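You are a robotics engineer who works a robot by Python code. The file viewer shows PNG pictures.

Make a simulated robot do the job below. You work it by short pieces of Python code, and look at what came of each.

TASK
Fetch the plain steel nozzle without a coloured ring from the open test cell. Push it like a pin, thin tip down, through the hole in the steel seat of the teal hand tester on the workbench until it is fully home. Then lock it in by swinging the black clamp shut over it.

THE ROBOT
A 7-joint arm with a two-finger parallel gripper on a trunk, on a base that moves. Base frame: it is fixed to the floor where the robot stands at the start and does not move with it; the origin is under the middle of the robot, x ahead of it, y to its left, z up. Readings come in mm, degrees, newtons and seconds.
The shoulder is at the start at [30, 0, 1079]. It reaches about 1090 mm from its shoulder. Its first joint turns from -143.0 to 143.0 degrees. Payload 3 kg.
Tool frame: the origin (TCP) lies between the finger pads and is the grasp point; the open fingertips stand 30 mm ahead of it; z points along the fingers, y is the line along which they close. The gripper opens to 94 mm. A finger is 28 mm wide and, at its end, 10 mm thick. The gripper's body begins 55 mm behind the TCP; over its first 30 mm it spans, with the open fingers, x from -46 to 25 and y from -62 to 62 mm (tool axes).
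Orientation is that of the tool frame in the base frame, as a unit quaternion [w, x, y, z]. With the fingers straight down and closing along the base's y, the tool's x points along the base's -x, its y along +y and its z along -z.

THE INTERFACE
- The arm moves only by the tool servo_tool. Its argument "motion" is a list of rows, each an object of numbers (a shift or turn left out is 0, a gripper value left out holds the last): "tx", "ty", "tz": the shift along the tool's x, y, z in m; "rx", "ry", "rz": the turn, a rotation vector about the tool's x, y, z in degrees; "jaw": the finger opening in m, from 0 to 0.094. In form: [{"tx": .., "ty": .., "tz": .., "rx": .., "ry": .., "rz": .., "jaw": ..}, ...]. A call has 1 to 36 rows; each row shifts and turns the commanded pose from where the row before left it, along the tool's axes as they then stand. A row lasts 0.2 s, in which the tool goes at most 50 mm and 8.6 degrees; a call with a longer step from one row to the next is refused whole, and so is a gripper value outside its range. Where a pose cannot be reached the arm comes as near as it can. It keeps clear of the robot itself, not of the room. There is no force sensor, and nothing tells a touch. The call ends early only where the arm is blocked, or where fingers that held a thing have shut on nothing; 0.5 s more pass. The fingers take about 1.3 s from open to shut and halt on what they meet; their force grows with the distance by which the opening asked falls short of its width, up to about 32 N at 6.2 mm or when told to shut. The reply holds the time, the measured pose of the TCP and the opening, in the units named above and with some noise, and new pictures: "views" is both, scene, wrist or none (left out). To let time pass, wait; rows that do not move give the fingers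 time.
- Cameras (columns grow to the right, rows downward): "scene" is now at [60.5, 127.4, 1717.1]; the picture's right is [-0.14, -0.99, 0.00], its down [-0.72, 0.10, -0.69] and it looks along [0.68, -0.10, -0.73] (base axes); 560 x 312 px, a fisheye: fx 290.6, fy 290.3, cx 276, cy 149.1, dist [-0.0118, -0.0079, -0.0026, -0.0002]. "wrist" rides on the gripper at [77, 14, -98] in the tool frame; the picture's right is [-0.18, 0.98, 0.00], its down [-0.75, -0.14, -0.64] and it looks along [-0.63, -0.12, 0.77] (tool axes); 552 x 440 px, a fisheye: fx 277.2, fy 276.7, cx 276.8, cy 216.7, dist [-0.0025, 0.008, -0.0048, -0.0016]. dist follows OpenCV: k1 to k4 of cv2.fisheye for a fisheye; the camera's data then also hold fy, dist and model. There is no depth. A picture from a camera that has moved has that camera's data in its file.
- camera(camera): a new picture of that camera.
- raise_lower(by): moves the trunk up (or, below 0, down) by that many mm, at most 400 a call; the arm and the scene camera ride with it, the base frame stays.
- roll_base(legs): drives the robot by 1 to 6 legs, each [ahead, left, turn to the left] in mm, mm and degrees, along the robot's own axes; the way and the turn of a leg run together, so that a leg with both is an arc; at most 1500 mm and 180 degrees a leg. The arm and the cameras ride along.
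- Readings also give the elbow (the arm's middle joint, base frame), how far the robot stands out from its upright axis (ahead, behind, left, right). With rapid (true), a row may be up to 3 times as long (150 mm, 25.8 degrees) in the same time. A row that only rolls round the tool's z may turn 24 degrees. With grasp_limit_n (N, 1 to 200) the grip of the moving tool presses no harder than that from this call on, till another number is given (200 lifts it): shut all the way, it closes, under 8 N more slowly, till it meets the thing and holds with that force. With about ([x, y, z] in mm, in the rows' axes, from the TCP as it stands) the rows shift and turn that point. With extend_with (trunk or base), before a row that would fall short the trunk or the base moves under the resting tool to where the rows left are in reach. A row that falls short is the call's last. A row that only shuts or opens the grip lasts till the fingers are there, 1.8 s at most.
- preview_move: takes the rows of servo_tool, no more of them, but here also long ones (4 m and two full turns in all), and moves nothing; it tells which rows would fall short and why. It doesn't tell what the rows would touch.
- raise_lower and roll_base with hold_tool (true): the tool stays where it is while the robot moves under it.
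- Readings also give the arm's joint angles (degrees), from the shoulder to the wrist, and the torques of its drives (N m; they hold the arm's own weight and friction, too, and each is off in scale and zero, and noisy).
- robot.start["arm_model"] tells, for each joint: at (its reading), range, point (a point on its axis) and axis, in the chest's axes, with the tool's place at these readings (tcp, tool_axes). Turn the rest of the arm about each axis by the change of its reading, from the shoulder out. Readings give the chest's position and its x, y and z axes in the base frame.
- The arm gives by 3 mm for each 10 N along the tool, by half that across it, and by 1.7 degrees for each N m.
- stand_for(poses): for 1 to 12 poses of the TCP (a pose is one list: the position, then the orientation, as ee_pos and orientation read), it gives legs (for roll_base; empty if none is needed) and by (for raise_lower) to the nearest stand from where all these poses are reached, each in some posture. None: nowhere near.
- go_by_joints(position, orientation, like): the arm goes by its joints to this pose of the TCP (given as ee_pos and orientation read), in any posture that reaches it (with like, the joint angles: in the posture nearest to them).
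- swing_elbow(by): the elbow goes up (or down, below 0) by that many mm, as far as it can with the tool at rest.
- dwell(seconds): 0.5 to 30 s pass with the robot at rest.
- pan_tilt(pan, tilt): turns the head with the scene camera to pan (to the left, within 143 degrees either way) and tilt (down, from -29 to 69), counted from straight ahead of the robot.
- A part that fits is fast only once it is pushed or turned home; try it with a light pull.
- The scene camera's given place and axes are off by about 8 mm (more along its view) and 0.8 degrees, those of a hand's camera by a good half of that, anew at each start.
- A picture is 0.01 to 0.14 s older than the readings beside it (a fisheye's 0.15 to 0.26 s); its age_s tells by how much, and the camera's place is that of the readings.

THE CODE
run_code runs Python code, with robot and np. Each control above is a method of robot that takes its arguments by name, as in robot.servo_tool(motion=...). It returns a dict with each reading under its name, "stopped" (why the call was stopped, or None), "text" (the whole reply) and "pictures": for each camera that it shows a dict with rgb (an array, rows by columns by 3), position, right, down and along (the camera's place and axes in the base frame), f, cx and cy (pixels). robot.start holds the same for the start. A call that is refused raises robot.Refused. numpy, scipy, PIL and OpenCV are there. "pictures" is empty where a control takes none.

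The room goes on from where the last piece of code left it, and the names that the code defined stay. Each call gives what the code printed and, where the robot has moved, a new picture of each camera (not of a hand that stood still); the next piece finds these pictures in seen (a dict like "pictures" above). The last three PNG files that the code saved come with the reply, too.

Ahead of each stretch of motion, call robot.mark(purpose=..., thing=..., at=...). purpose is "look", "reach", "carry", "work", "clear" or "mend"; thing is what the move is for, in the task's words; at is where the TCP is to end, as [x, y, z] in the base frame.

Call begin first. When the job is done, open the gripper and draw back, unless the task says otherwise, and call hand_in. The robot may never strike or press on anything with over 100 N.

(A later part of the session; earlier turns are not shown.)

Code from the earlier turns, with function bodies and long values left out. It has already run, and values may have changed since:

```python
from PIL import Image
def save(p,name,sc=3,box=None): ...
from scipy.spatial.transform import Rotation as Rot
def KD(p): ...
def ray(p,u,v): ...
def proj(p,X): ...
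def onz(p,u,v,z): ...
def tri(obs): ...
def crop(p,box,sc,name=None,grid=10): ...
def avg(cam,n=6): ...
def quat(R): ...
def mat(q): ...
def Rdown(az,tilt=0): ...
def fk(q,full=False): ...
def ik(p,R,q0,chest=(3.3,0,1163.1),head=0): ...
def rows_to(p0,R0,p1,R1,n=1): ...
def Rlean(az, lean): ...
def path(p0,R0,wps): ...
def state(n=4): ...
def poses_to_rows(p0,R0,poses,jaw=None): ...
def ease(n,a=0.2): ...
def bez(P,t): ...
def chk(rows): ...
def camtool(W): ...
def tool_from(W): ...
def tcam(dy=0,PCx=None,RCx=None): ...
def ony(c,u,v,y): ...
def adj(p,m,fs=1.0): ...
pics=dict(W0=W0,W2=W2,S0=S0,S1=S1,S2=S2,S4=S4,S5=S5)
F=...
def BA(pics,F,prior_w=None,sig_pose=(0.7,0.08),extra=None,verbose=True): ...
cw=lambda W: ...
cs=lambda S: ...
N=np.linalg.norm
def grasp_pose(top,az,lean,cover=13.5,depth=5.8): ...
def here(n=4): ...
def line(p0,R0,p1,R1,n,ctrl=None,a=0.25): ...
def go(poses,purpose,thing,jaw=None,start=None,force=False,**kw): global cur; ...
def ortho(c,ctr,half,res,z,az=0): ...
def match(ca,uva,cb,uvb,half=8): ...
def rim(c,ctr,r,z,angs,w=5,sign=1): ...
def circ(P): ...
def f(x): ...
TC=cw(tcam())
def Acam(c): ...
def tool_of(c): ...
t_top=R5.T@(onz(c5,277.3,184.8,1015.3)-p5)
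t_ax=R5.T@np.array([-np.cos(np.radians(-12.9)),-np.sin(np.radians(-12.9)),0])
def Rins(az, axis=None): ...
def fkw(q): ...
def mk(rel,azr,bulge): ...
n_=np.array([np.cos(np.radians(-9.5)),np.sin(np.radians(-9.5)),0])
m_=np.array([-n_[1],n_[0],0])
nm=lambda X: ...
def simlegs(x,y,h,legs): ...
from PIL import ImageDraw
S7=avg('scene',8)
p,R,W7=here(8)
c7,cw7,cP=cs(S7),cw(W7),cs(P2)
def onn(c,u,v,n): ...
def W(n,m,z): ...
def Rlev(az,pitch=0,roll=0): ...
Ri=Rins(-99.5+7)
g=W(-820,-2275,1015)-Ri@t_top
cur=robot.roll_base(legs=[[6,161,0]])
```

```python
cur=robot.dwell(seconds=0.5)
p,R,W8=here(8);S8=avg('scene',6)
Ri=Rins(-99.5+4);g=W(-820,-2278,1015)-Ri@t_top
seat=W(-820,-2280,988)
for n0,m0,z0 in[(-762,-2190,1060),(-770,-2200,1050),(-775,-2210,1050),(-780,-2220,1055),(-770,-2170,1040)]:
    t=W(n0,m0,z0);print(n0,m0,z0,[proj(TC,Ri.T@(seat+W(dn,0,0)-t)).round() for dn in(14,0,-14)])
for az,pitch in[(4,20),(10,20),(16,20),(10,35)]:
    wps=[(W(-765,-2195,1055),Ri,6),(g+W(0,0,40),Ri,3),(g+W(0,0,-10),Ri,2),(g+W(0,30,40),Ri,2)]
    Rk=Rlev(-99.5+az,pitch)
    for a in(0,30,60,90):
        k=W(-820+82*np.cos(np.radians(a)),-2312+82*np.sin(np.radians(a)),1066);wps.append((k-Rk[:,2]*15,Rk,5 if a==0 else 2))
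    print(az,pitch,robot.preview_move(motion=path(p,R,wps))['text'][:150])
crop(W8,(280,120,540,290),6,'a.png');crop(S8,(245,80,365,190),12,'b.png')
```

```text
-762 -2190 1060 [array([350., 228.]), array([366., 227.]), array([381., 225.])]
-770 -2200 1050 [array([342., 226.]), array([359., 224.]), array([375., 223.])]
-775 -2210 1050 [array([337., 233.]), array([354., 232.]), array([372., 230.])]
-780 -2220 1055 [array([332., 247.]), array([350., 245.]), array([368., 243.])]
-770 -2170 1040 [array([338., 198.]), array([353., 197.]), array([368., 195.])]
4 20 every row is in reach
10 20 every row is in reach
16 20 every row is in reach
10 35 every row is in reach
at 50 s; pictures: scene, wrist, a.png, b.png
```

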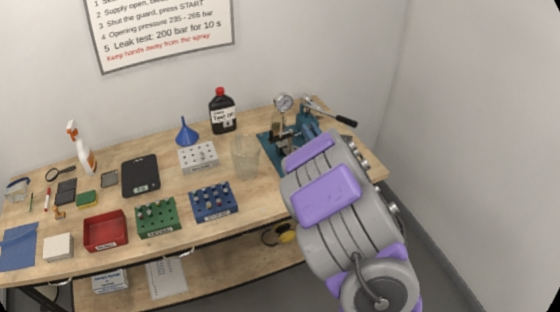

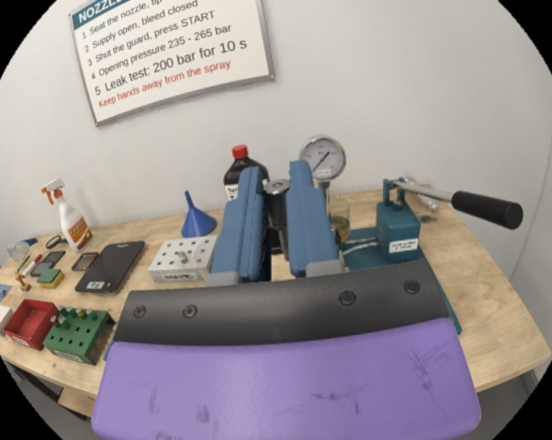

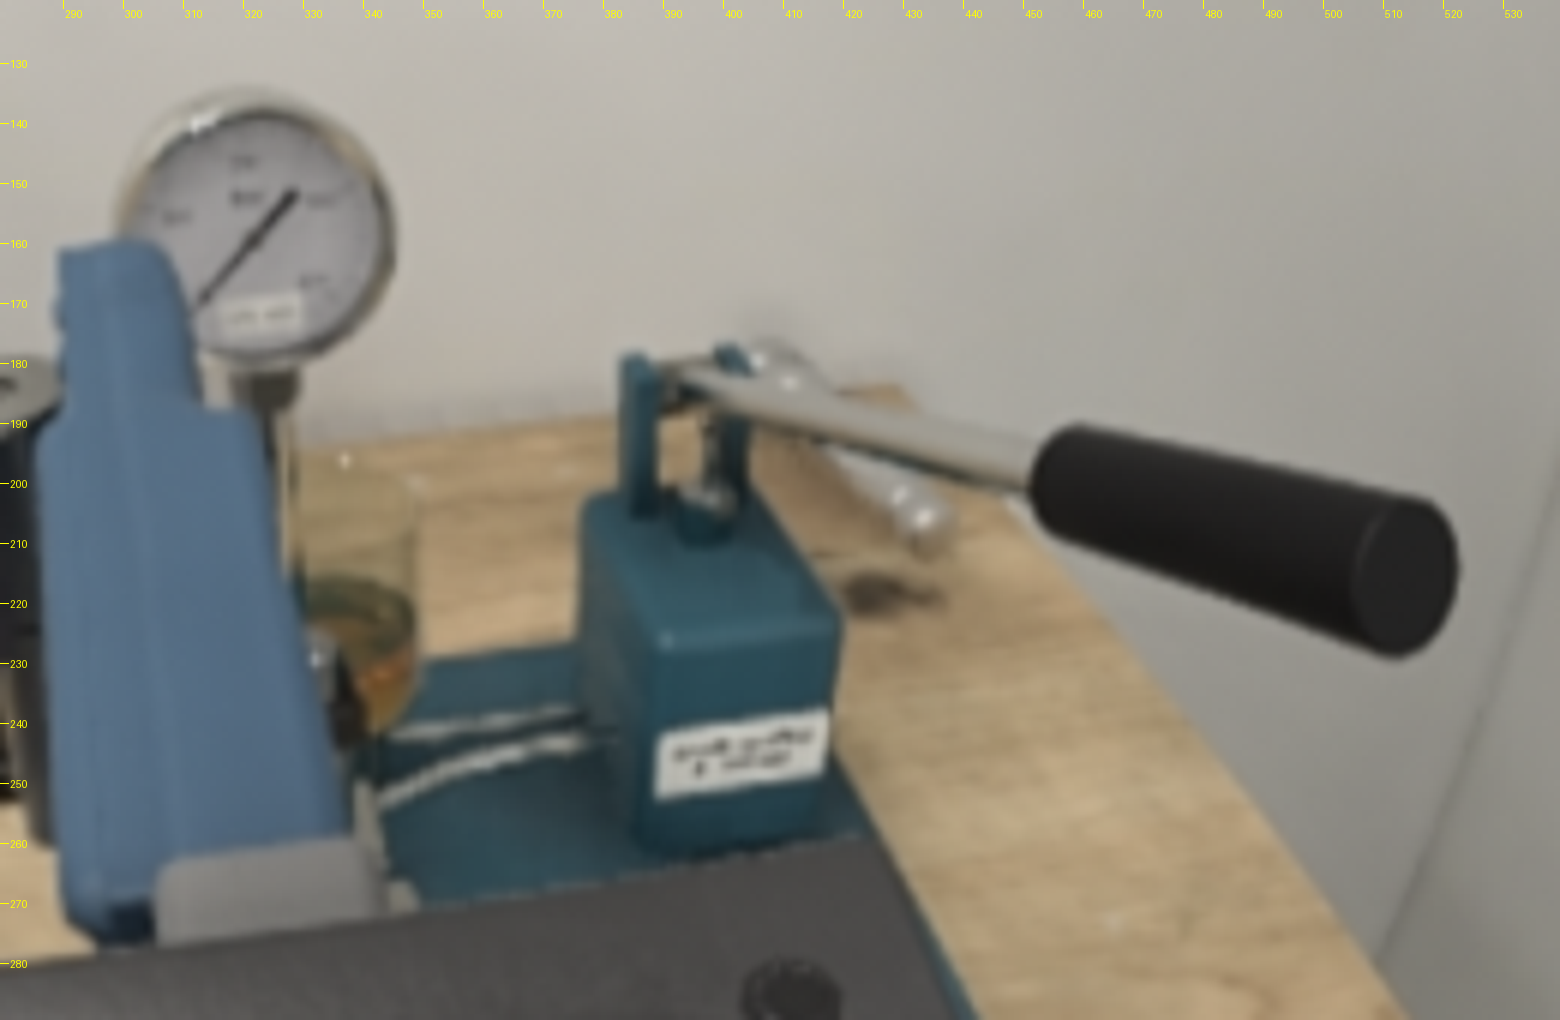

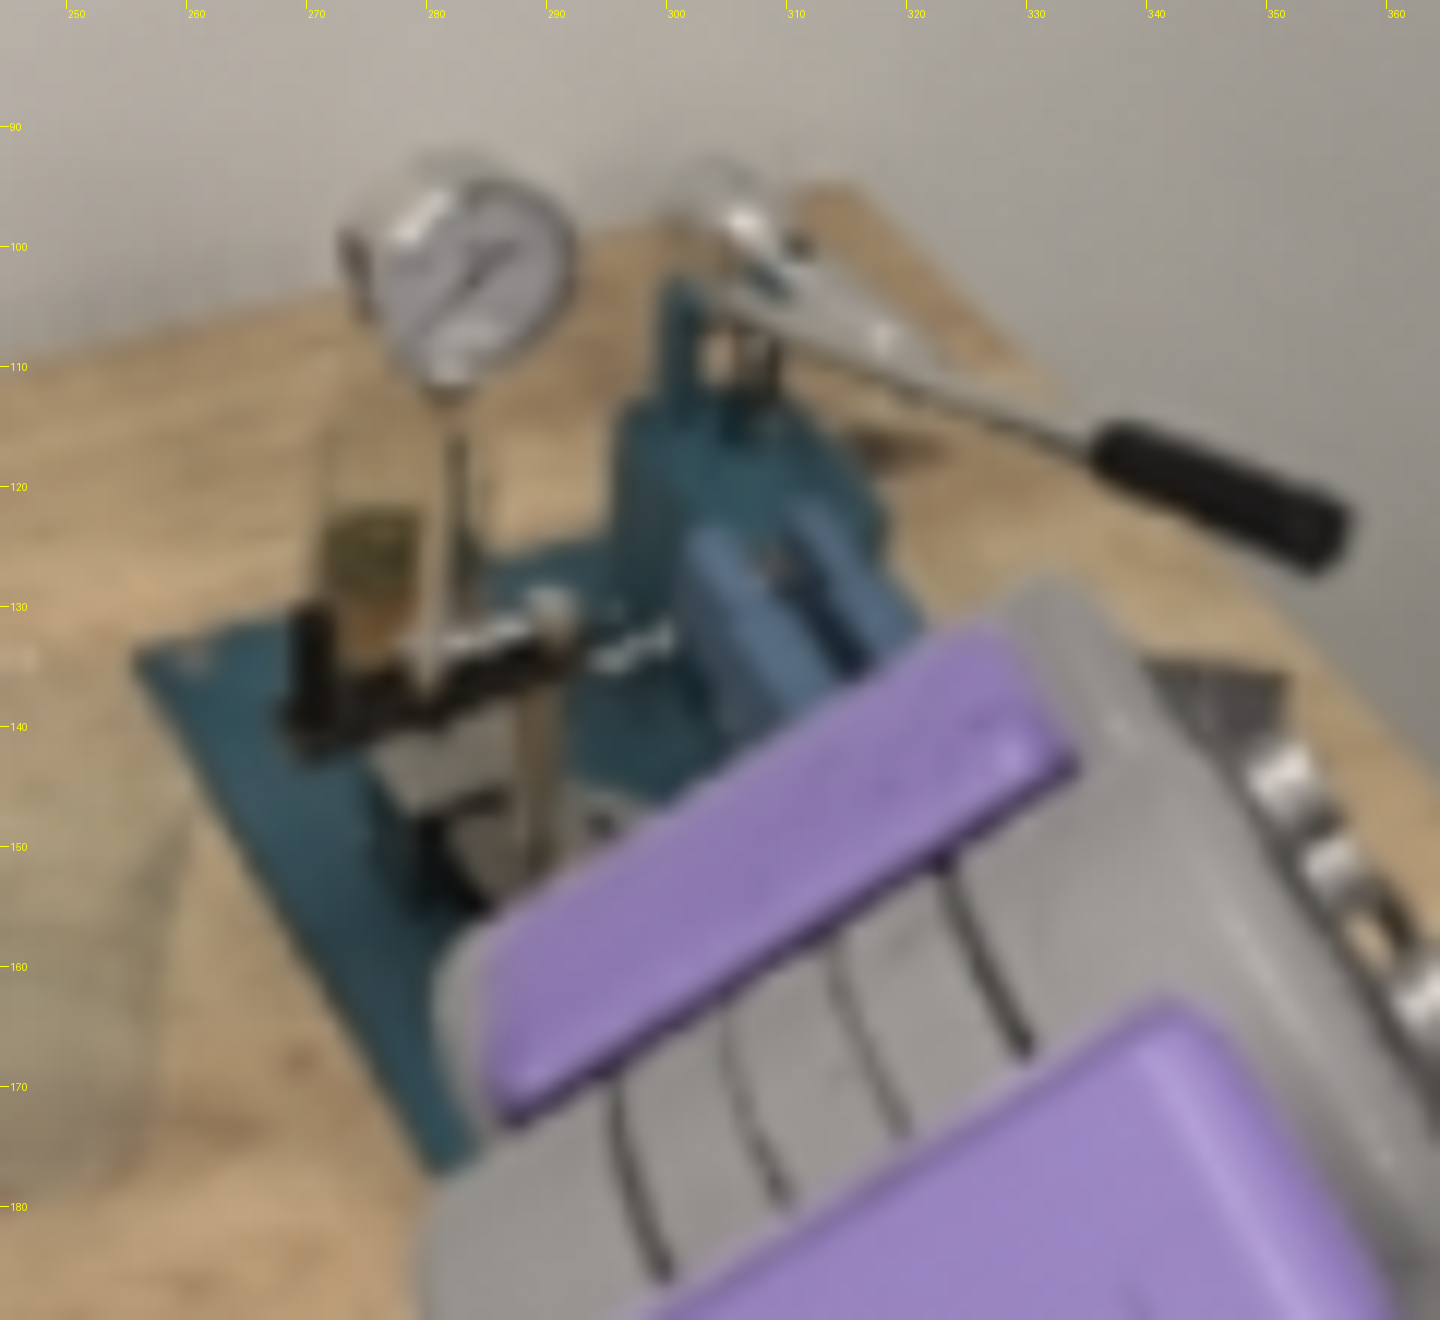

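```python
t=W(-765,-2197,1054)
go(line(p,R,t,Ri,9),'carry','plain steel nozzle',start=(p,R))
cur=robot.dwell(seconds=0.5)
p,R,W9=here(10);S9=avg('scene',8);print(nm(p))
crop(W9,(0,0,552,440),3,'w.png',grid=20);crop(W9,(290,110,430,280),9,'a.png');crop(S9,(245,80,365,190),12,'b.png')
```

```text
time_s: 53.2
ee_pos: [-1116.2, -2041.4, 1054.6]
orientation: [0.563, 0.437, -0.482, 0.509]
opening: 15.5
joint angles: [49.9, 22.9, -29.4, 24.0, 1.2, -31.1, -161.9]
joint torques: [0.4, -14.05, 4.54, -4.02, 0.83, -1.34, -0.16]
elbow: [-1014.3, -1739.5, 1223.1]
joints allow a turn about the tool's z of: [350.0, -10.0]
trunk travel left (down, up): [-170.0, 220.0]
robot x, y, heading: [-786.3, -1378.7, -104.3]
stands out: [755.0, 288.0, 255.0, 269.0]
chest position: [-788.6, -1384.2, 1163.5]
chest axes: [[-0.2484, -0.9686, -0.0027], [0.9687, -0.2484, 0.0009], [-0.0016, -0.0024, 1.0]]
head pan, tilt: [-18.0, 42.0]
[ -764. -2197.  1053.]
at 54 s; pictures: scene, wrist, w.png, a.png, b.png
```

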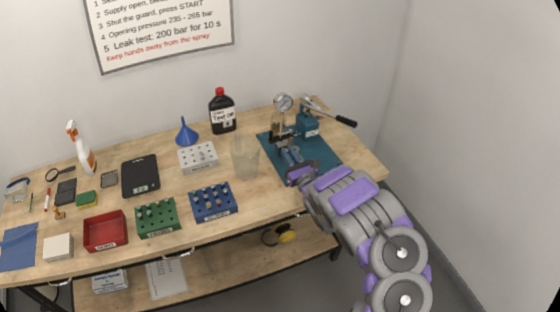

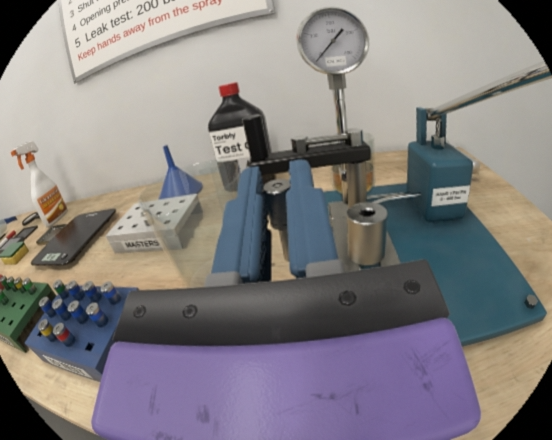

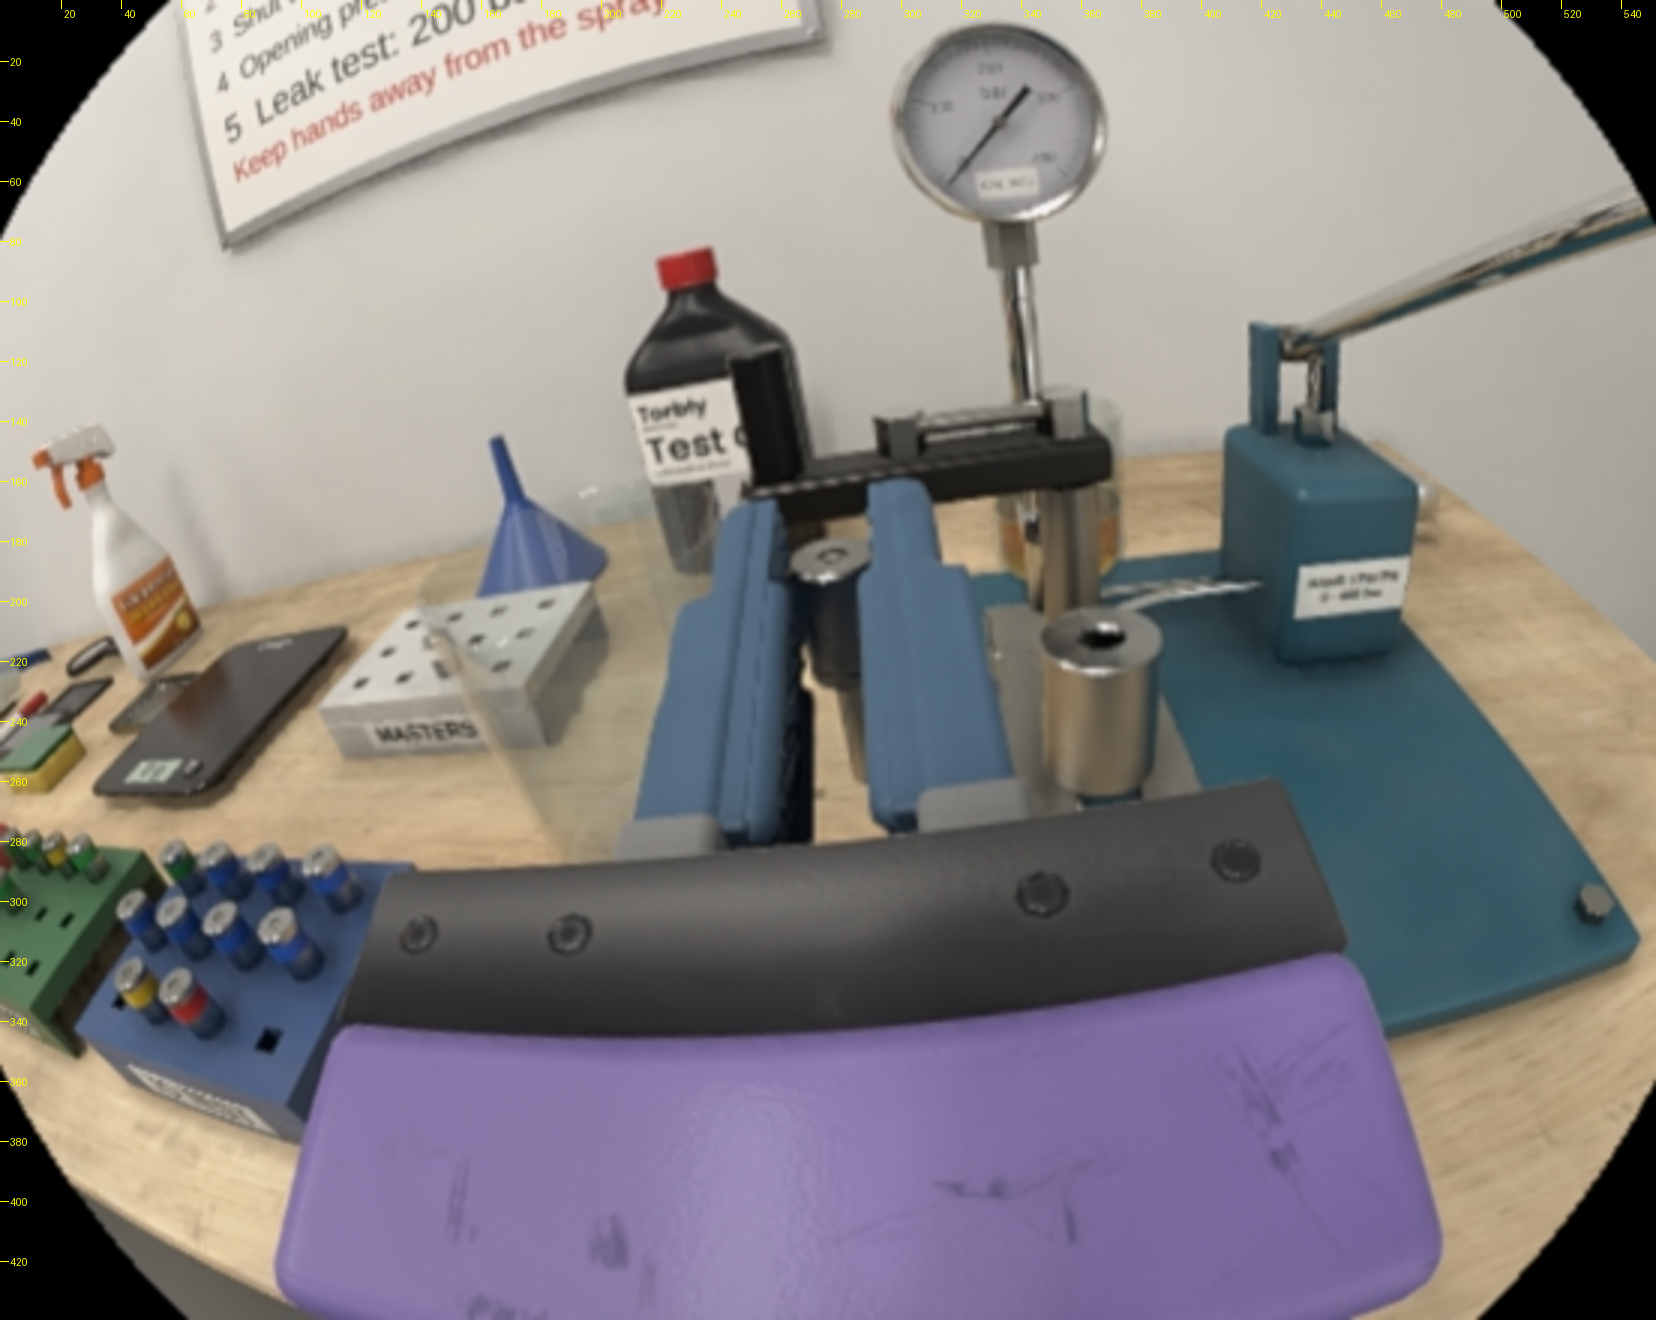

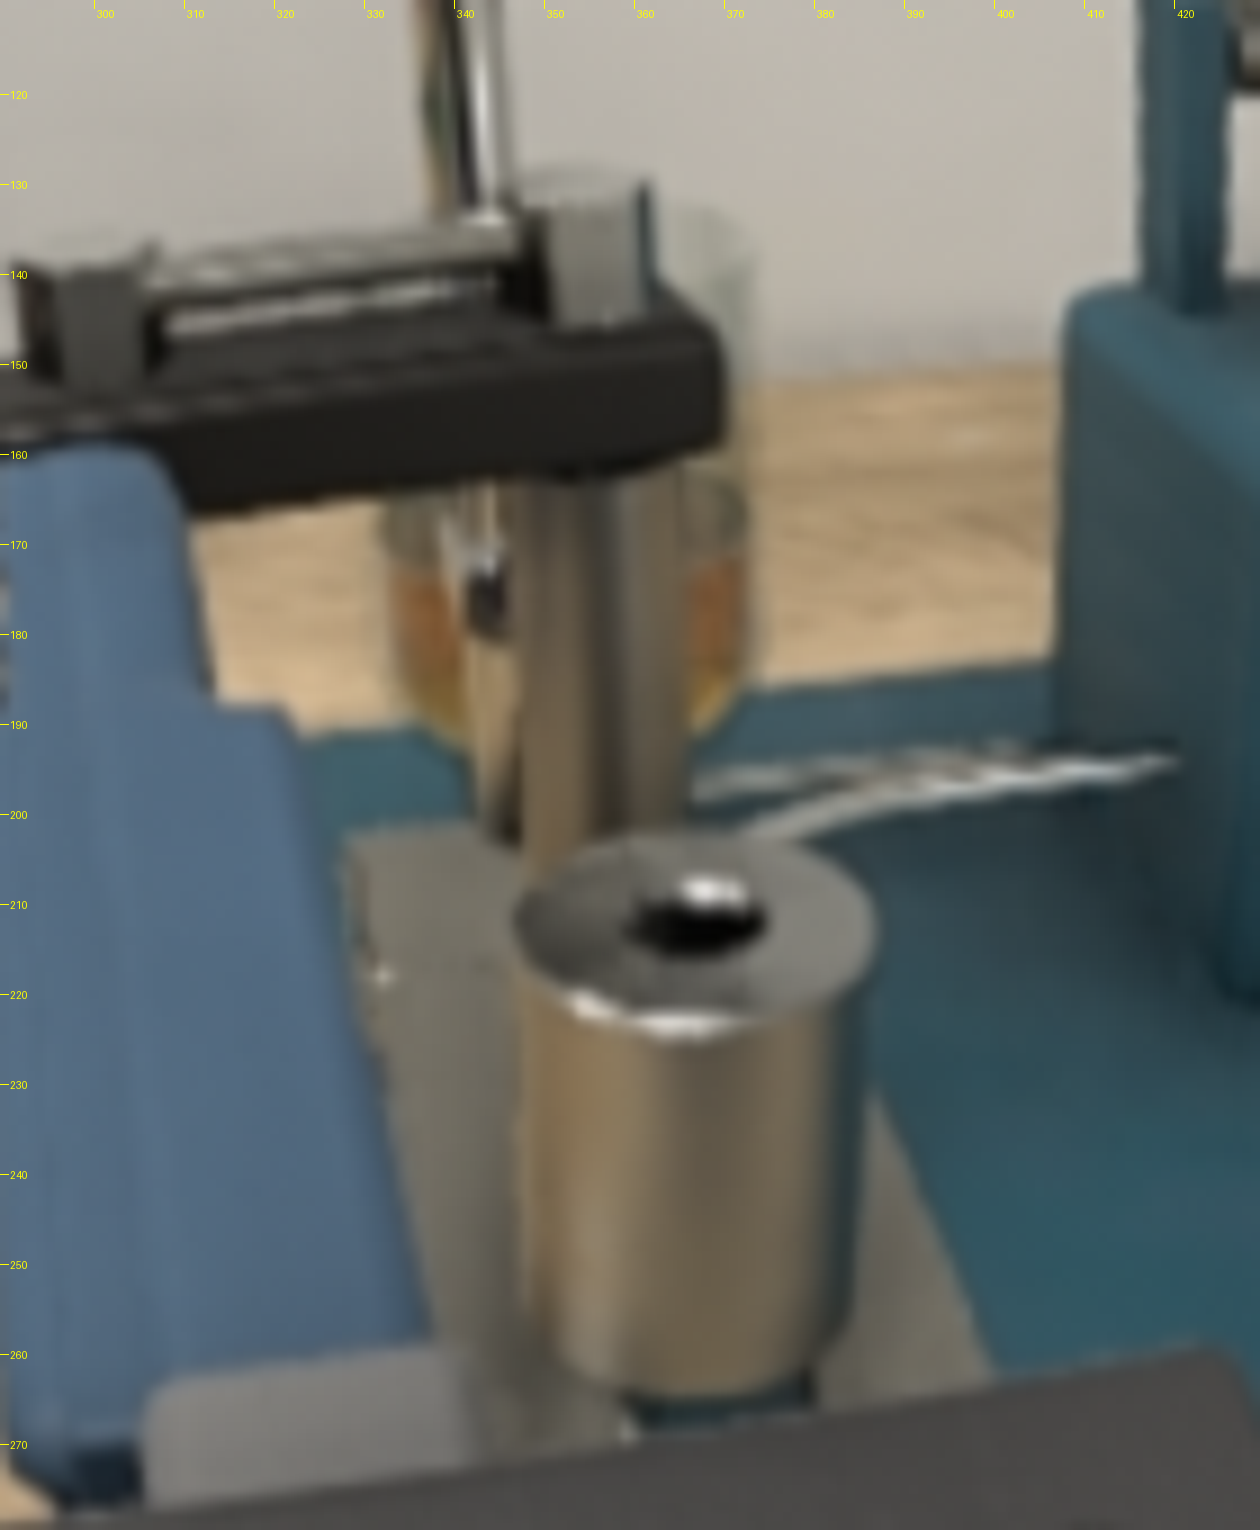

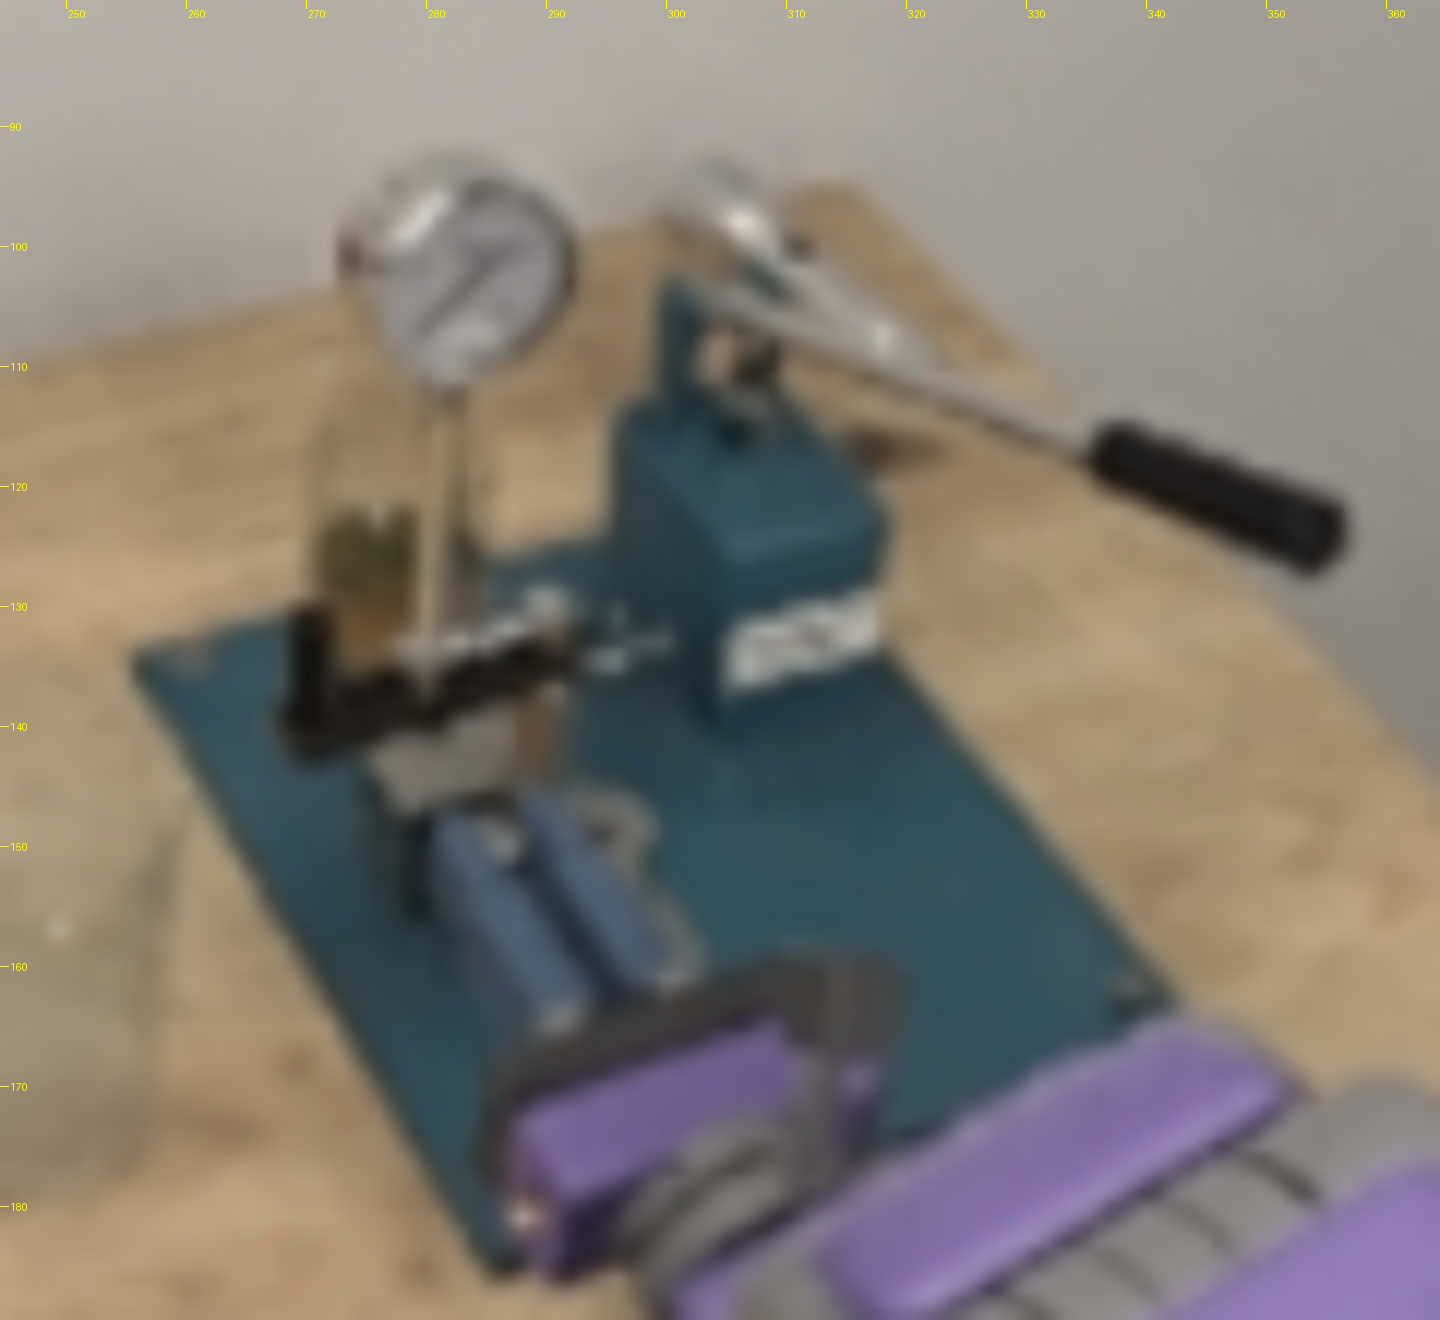

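```python
def sheet(items,name,sc=10,h=16,cols=5):
    rows_=(len(items)+cols-1)//cols;im=Image.new('RGB',(cols*2*h*sc,rows_*2*h*sc))
    for i,(pic,(u,v),lab) in enumerate(items):
        u0,v0=int(round(u))-h,int(round(v))-h
        t=crop(pic,(u0,v0,u0+2*h,v0+2*h),sc,grid=5);d=ImageDraw.Draw(t)
        x,y=(u-u0+.5)*sc,(v-v0+.5)*sc;d.line([(x-6,y),(x+6,y)],fill=(255,0,0));d.line([(x,y-6),(x,y+6)],fill=(255,0,0));d.text((40,2*h*sc-14),lab,fill=(0,255,0))
        im.paste(t,((i%cols)*2*h*sc,(i//cols)*2*h*sc))
    im.save(name)
pb=dict(W7=W7,W8=W8,W9=W9,S7=S7,S8=S8,S9=S9)
G={'hub':dict(W7=(217.5,169.5),W8=(321.5,159.7),W9=(333,40.3),S7=(238.5,109),S9=(283.5,102.6),S8=(283.6,102.5)),
'tail':dict(W7=(221.8,162),W8=(328.3,151.5),W9=(342,29.3)),
'knob':dict(W7=(170.5,227),W9=(251,117.5),S7=(223.3,139),S9=(270.4,130.8),S8=(270.5,130.7)),
'piv':dict(W9=(353.5,130),S9=(290,130)),
'nut':dict(W7=(194,235.5),W9=(299.5,137)),
'lab1':dict(W8=(389,242),W9=(432,188),S7=(267,137.8),S9=(305,132.3)),
'lab2':dict(W8=(417.5,237.3),W9=(470,185),S7=(280.7,135),S9=(317.6,128.4)),
'lab4':dict(W8=(388.7,252.8),W9=(431.3,206),S7=(267,143.5),S9=(304.6,137.6)),
'hole':dict(W9=(366.7,212),S8=(294.7,148.2),S7=(249.5,157)),
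'funnel':dict(W7=(141.5,196),W8=(185.5,191),W9=(165,145.5),S7=(146,122.8),S9=(183,116.5)),
'post1':dict(W7=(69,137.5),W8=(96.5,125.5),W9=(74.5,83),S7=(68.5,84),S9=(100.5,74.5)),
'post2':dict(W7=(216.7,89),W8=(274,79),W9=(275,12),S7=(196.5,49),S9=(234.5,44.5)),
'bolt':dict(W9=(532,300.5),S9=(338.7,161.3)),
}
it=[(pb[k],uv,n+' '+k) for n in G for k,uv in G[n].items()]
sheet([i for i in it if ' W' in i[2]],'a.png',sc=9,h=14,cols=7);sheet([i for i in it if ' S' in i[2]],'b.png',sc=12,h=10,cols=7)
```

```text
at 54 s; pictures: a.png, b.png
```

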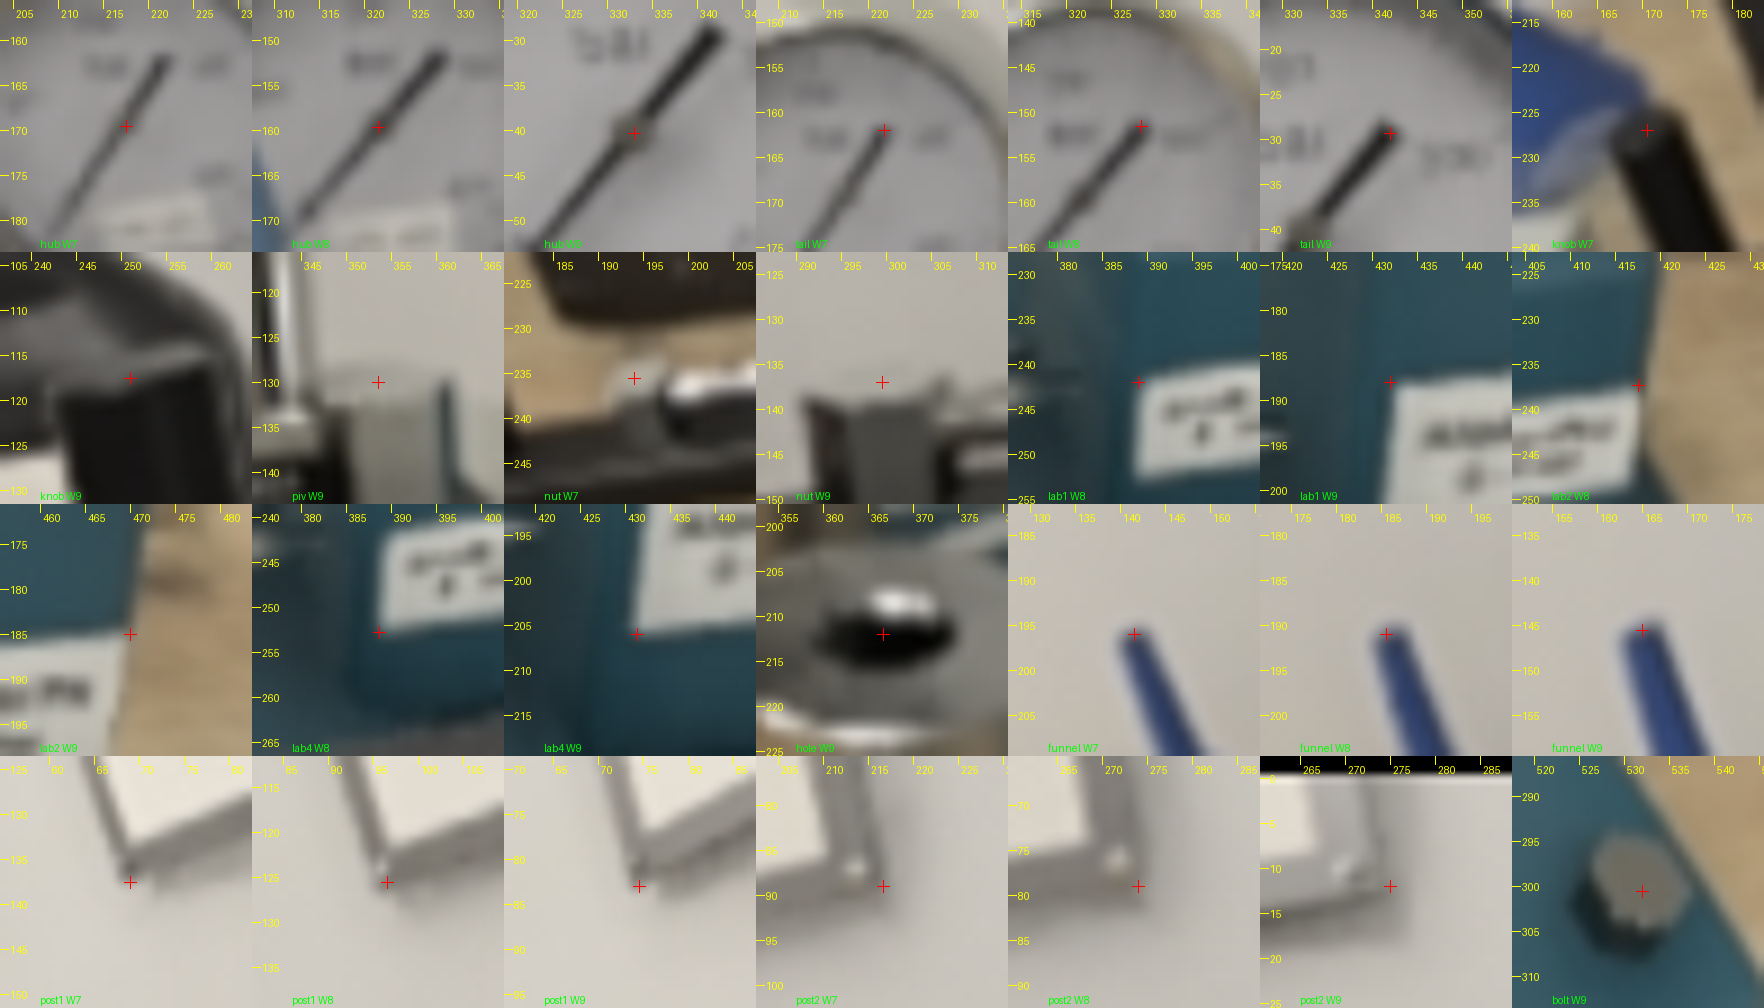

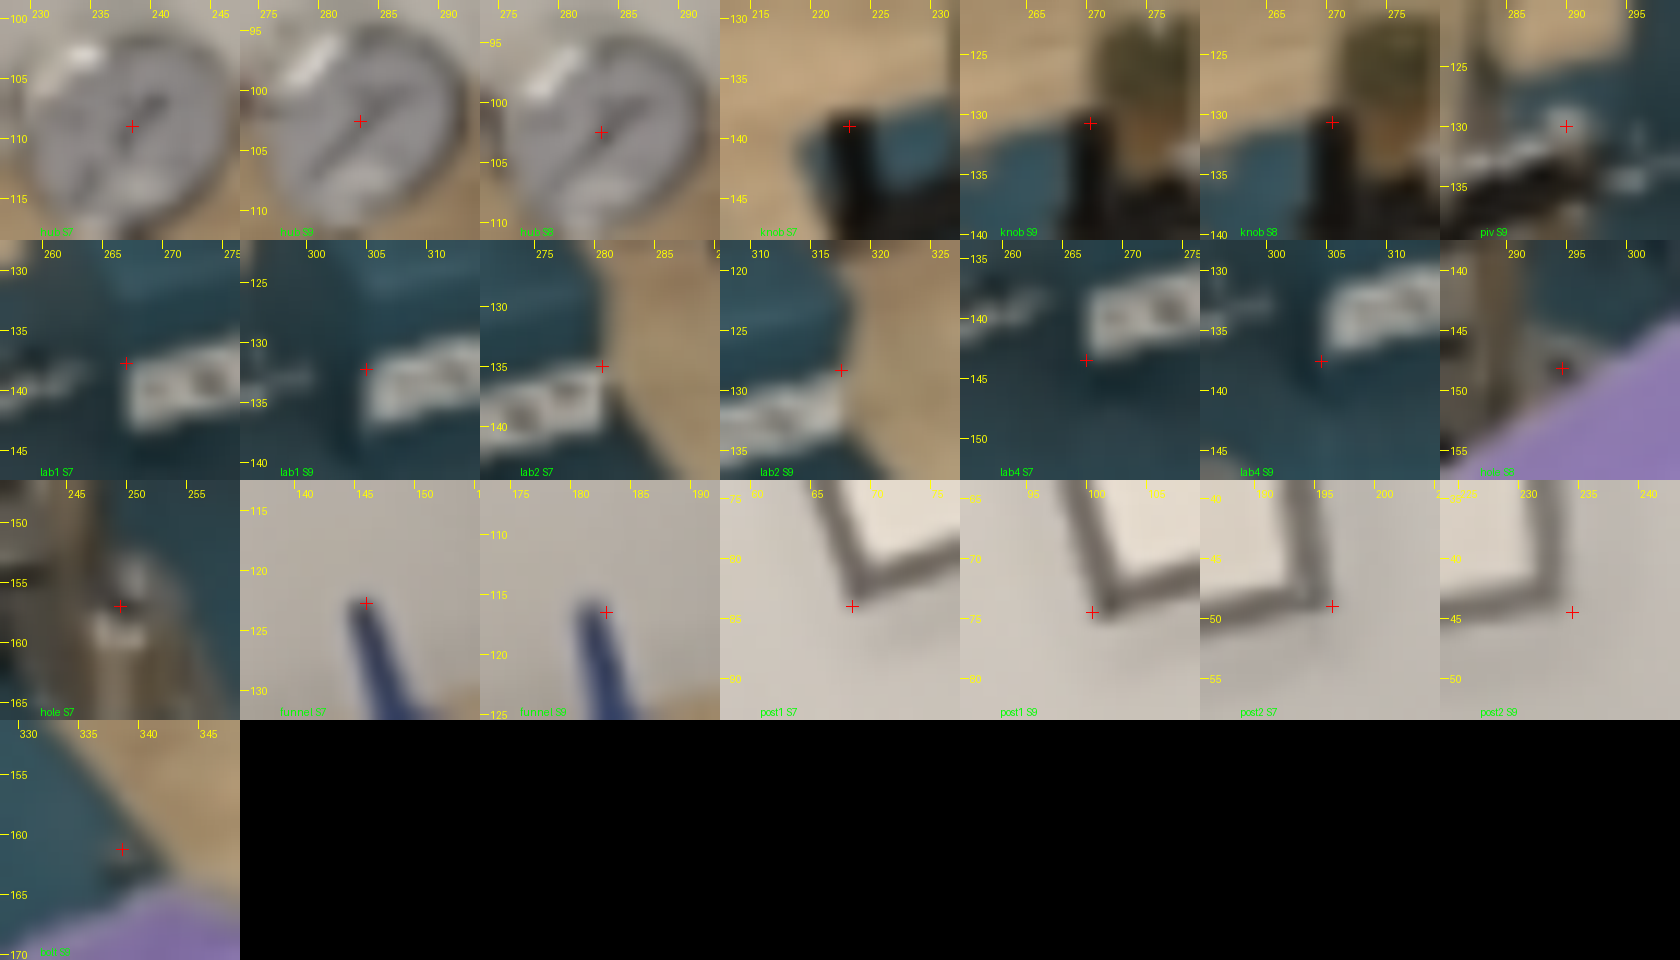

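```python
G['hub'].update(W7=(217.8,169.6),W8=(321.7,159.8),W9=(332.8,40.3))
G['tail']=dict(W7=(222,161.7),W8=(328.4,151.2),W9=(342.2,28.6))
G['lab1'].update(W9=(432.6,188.3));G['lab2'].update(W8=(417.6,237.7),W9=(469.6,185));G['lab4'].update(W9=(431,206))
G['funnel']=dict(W7=(141.3,195.6),W8=(186,190.6),W9=(165,145.3),S7=(145.7,122.7),S9=(181.7,115.8))
G['post1']=dict(W7=(69.3,133.3),W8=(96.2,120.7),W9=(74.9,76.8),S7=(69.9,81),S9=(102.6,72.6))
G['post2']=dict(W7=(210.8,85.7),W8=(268.4,74.6),W9=(266.6,8),S7=(192.8,47),S9=(230.8,41.7))
G['bolt']=dict(W9=(531.7,299.3),S9=(338.7,161.4))
G['hole'].update(S7=(249.7,156.9),S8=(295,148.3))
allp={**pics,**pb};allF={**{('c_'+k):v for k,v in F.items()},**G}
B2=BA(allp,allF,verbose=False);print(B2['mw'],B2['ms'],B2['fw'],B2['cx'])
nm=lambda X:np.round([X@n_,X@m_,X[2]],1)
for n in G: print(n,nm(B2['X'][n]),{k:(proj(B2['cams'][k],B2['X'][n])-uv).round(1).tolist() for k,uv in G[n].items()})
```

```text
[-1.77 -3.51 -4.83  0.08  0.53 -0.33] [-4.1   3.79  4.97  0.07  0.34 -0.68] -0.001620966960365572 0.43595773041127583
hub [ -818.1 -2377.   1139.3] {'W7': [-0.2, -0.2], 'W8': [0.2, -0.3], 'W9': [0.1, 0.1], 'S7': [-0.2, 0.5], 'S9': [-0.2, 0.3], 'S8': [0.0, 0.1]}
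tail [ -829.  -2377.1  1151. ] {'W7': [0.1, -0.0], 'W8': [0.1, 0.1], 'W9': [-0.1, -0.1]}
knob [ -738.  -2306.6  1082.9] {'W7': [-0.2, 0.1], 'W9': [0.2, -0.1], 'S7': [-0.2, -0.1], 'S9': [-0.3, 0.2], 'S8': [-0.1, 0.0]}
piv [ -818.5 -2311.6  1060.3] {'W9': [-0.0, 0.0], 'S9': [0.0, -0.0]}
nut [ -773.4 -2308.1  1060.5] {'W7': [0.5, 0.4], 'W9': [-0.2, -0.2]}
lab1 [ -936.2 -2399.5   951.3] {'W8': [-0.1, -0.1], 'W9': [-0.1, 0.0], 'S7': [0.2, 0.5], 'S9': [0.3, -0.4]}
lab2 [ -997.9 -2401.8   950.1] {'W8': [-0.1, 0.1], 'W9': [0.0, 0.0], 'S7': [-0.0, -0.4], 'S9': [-0.0, 0.1]}
lab4 [ -936.4 -2398.2   924.7] {'W8': [-0.5, 0.1], 'W9': [0.0, 0.2], 'S7': [0.4, -0.2], 'S9': [0.4, -0.8]}
hole [ -817.6 -2261.7  1011.3] {'W9': [-0.2, 0.1], 'S8': [0.2, -0.2], 'S7': [0.5, -0.4]}
funnel [ -455.5 -2642.4  1005.7] {'W7': [0.1, 0.1], 'W8': [-0.0, 0.0], 'W9': [0.1, -0.4], 'S7': [-0.2, 0.2], 'S9': [-0.1, 0.3]}
post1 [ -160.2 -2734.3  1266.1] {'W7': [-0.6, -0.1], 'W8': [0.3, 0.7], 'W9': [-0.1, 0.2], 'S7': [-0.1, -0.4], 'S9': [0.3, -0.8]}
post2 [ -728.  -2745.9  1263.4] {'W7': [-0.3, -0.0], 'W8': [0.1, -0.3], 'W9': [0.2, 0.1], 'S7': [-0.1, 0.1], 'S9': [-0.2, 0.1]}
bolt [-1010.1 -2231.5   899. ] {'W9': [0.0, -0.1], 'S9': [-0.0, 0.2]}
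at 54 s; pictures: none, as the robot has not moved
```

```python
MW,MS,FW=B2['mw'],B2['ms'],1+B2['fw'];TC=cw(tcam());print(TC['position'])
def ontz(uv,z):
    o,d=ray(TC,*uv);return o+d*(z-o[2])/d[2]
t_top=ontz((277.0,185.3),25.0);print(t_top, 'finger corners',ontz((258,166),29.5),ontz((289,161),29.5))
c9=B2['cams']['W9'];hole=onz(c9,366.7,212,1009.5);print(nm(hole),'seat D',N(onz(c9,346.5,211.5,1009.5)-onz(c9,387,212.5,1009.5)),'hole D',N(onz(c9,358.7,212,1009.5)-onz(c9,374.7,212,1009.5)))
print('tip px',proj(TC,t_top+t_ax*55),proj(TC,t_top+t_ax*51.5))
for off in[(0,0,8),(-4,4,8),(-5,8,8),(-6,10,7),(-6,14,7)]:
    tp=hole+W(*off)-Ri@(t_top+t_ax*55)
    print(off,[proj(TC,Ri.T@(hole+W(*d)-tp)).round(1).tolist() for d in[(0,0,0),(6,0,0),(-6,0,0),(0,6,0),(0,-6,0),(0,-15,0)]])
```

```text
[ 83.02  13.73 -99.45]
[ 2.1 -0.  25. ] finger corners [13.19 -8.31 29.5 ] [13.28  8.39 29.5 ]
[ -818.3 -2264.7  1009.5] seat D 30.9426093579542 hole D 12.190960113253679
tip px [291.38 262.24] [290.62 258.17]
(0, 0, 8) [[293.0, 271.2], [284.1, 271.8], [302.0, 270.5], [292.6, 277.5], [293.4, 265.1], [294.0, 256.6]]
(-4, 4, 8) [[287.4, 267.5], [278.7, 268.1], [296.2, 266.9], [286.9, 273.7], [288.0, 261.7], [288.7, 253.4]]
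(-5, 8, 8) [[286.3, 263.7], [277.8, 264.3], [295.0, 263.1], [285.8, 269.6], [286.9, 258.0], [287.6, 250.0]]
(-6, 10, 7) [[284.9, 260.8], [276.4, 261.4], [293.5, 260.2], [284.3, 266.7], [285.5, 255.3], [286.3, 247.4]]
(-6, 14, 7) [[285.3, 257.1], [276.9, 257.7], [293.7, 256.4], [284.7, 262.7], [285.8, 251.7], [286.6, 244.1]]
at 54 s; pictures: none, as the robot has not moved
```

```python
p9,R9=tool_of(c9)
tp=hole+W(-6,4,9)-Ri@(t_top+t_ax*55);print(nm(tp))
go(line(p9,R9,tp,Ri,7,ctrl=[(p9+tp)/2+W(8,4,12)]),'carry','plain steel nozzle',start=(p9,R9))
cur=robot.dwell(seconds=0.5)
p,R,W10=here(12);S10=avg('scene',8);print(nm(p),cur['joint torques'])
crop(W10,(0,0,552,440),3,'w.png',grid=20);crop(W10,(250,215,310,290),20,'a.png',grid=5);crop(S10,(260,110,340,190),16,'b.png')
```

```text
[ -826.  -2236.3  1067.8]
time_s: 55.5
ee_pos: [-1182.5, -2068.2, 1069.6]
orientation: [0.56, 0.444, -0.48, 0.509]
opening: 15.5
joint angles: [59.1, 25.2, -26.5, 18.3, -14.5, -25.5, -163.1]
joint torques: [0.3, -14.24, 3.57, -4.84, 0.69, -1.4, -0.13]
elbow: [-1088.3, -1721.2, 1222.7]
joints allow a turn about the tool's z of: [330.0, 0.0]
trunk travel left (down, up): [-170.0, 220.0]
robot x, y, heading: [-786.4, -1378.8, -104.3]
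stands out: [798.0, 288.0, 255.0, 307.0]
chest position: [-789.0, -1384.4, 1162.0]
chest axes: [[-0.2483, -0.9687, -0.0027], [0.9687, -0.2483, 0.0017], [-0.0023, -0.0022, 1.0]]
head pan, tilt: [-18.0, 42.0]
[ -827.5 -2235.9  1070.2] [0.82, -14.42, 3.67, -5.02, 0.69, -1.35, -0.1]
at 56 s; pictures: scene, wrist, w.png, a.png, b.png
```

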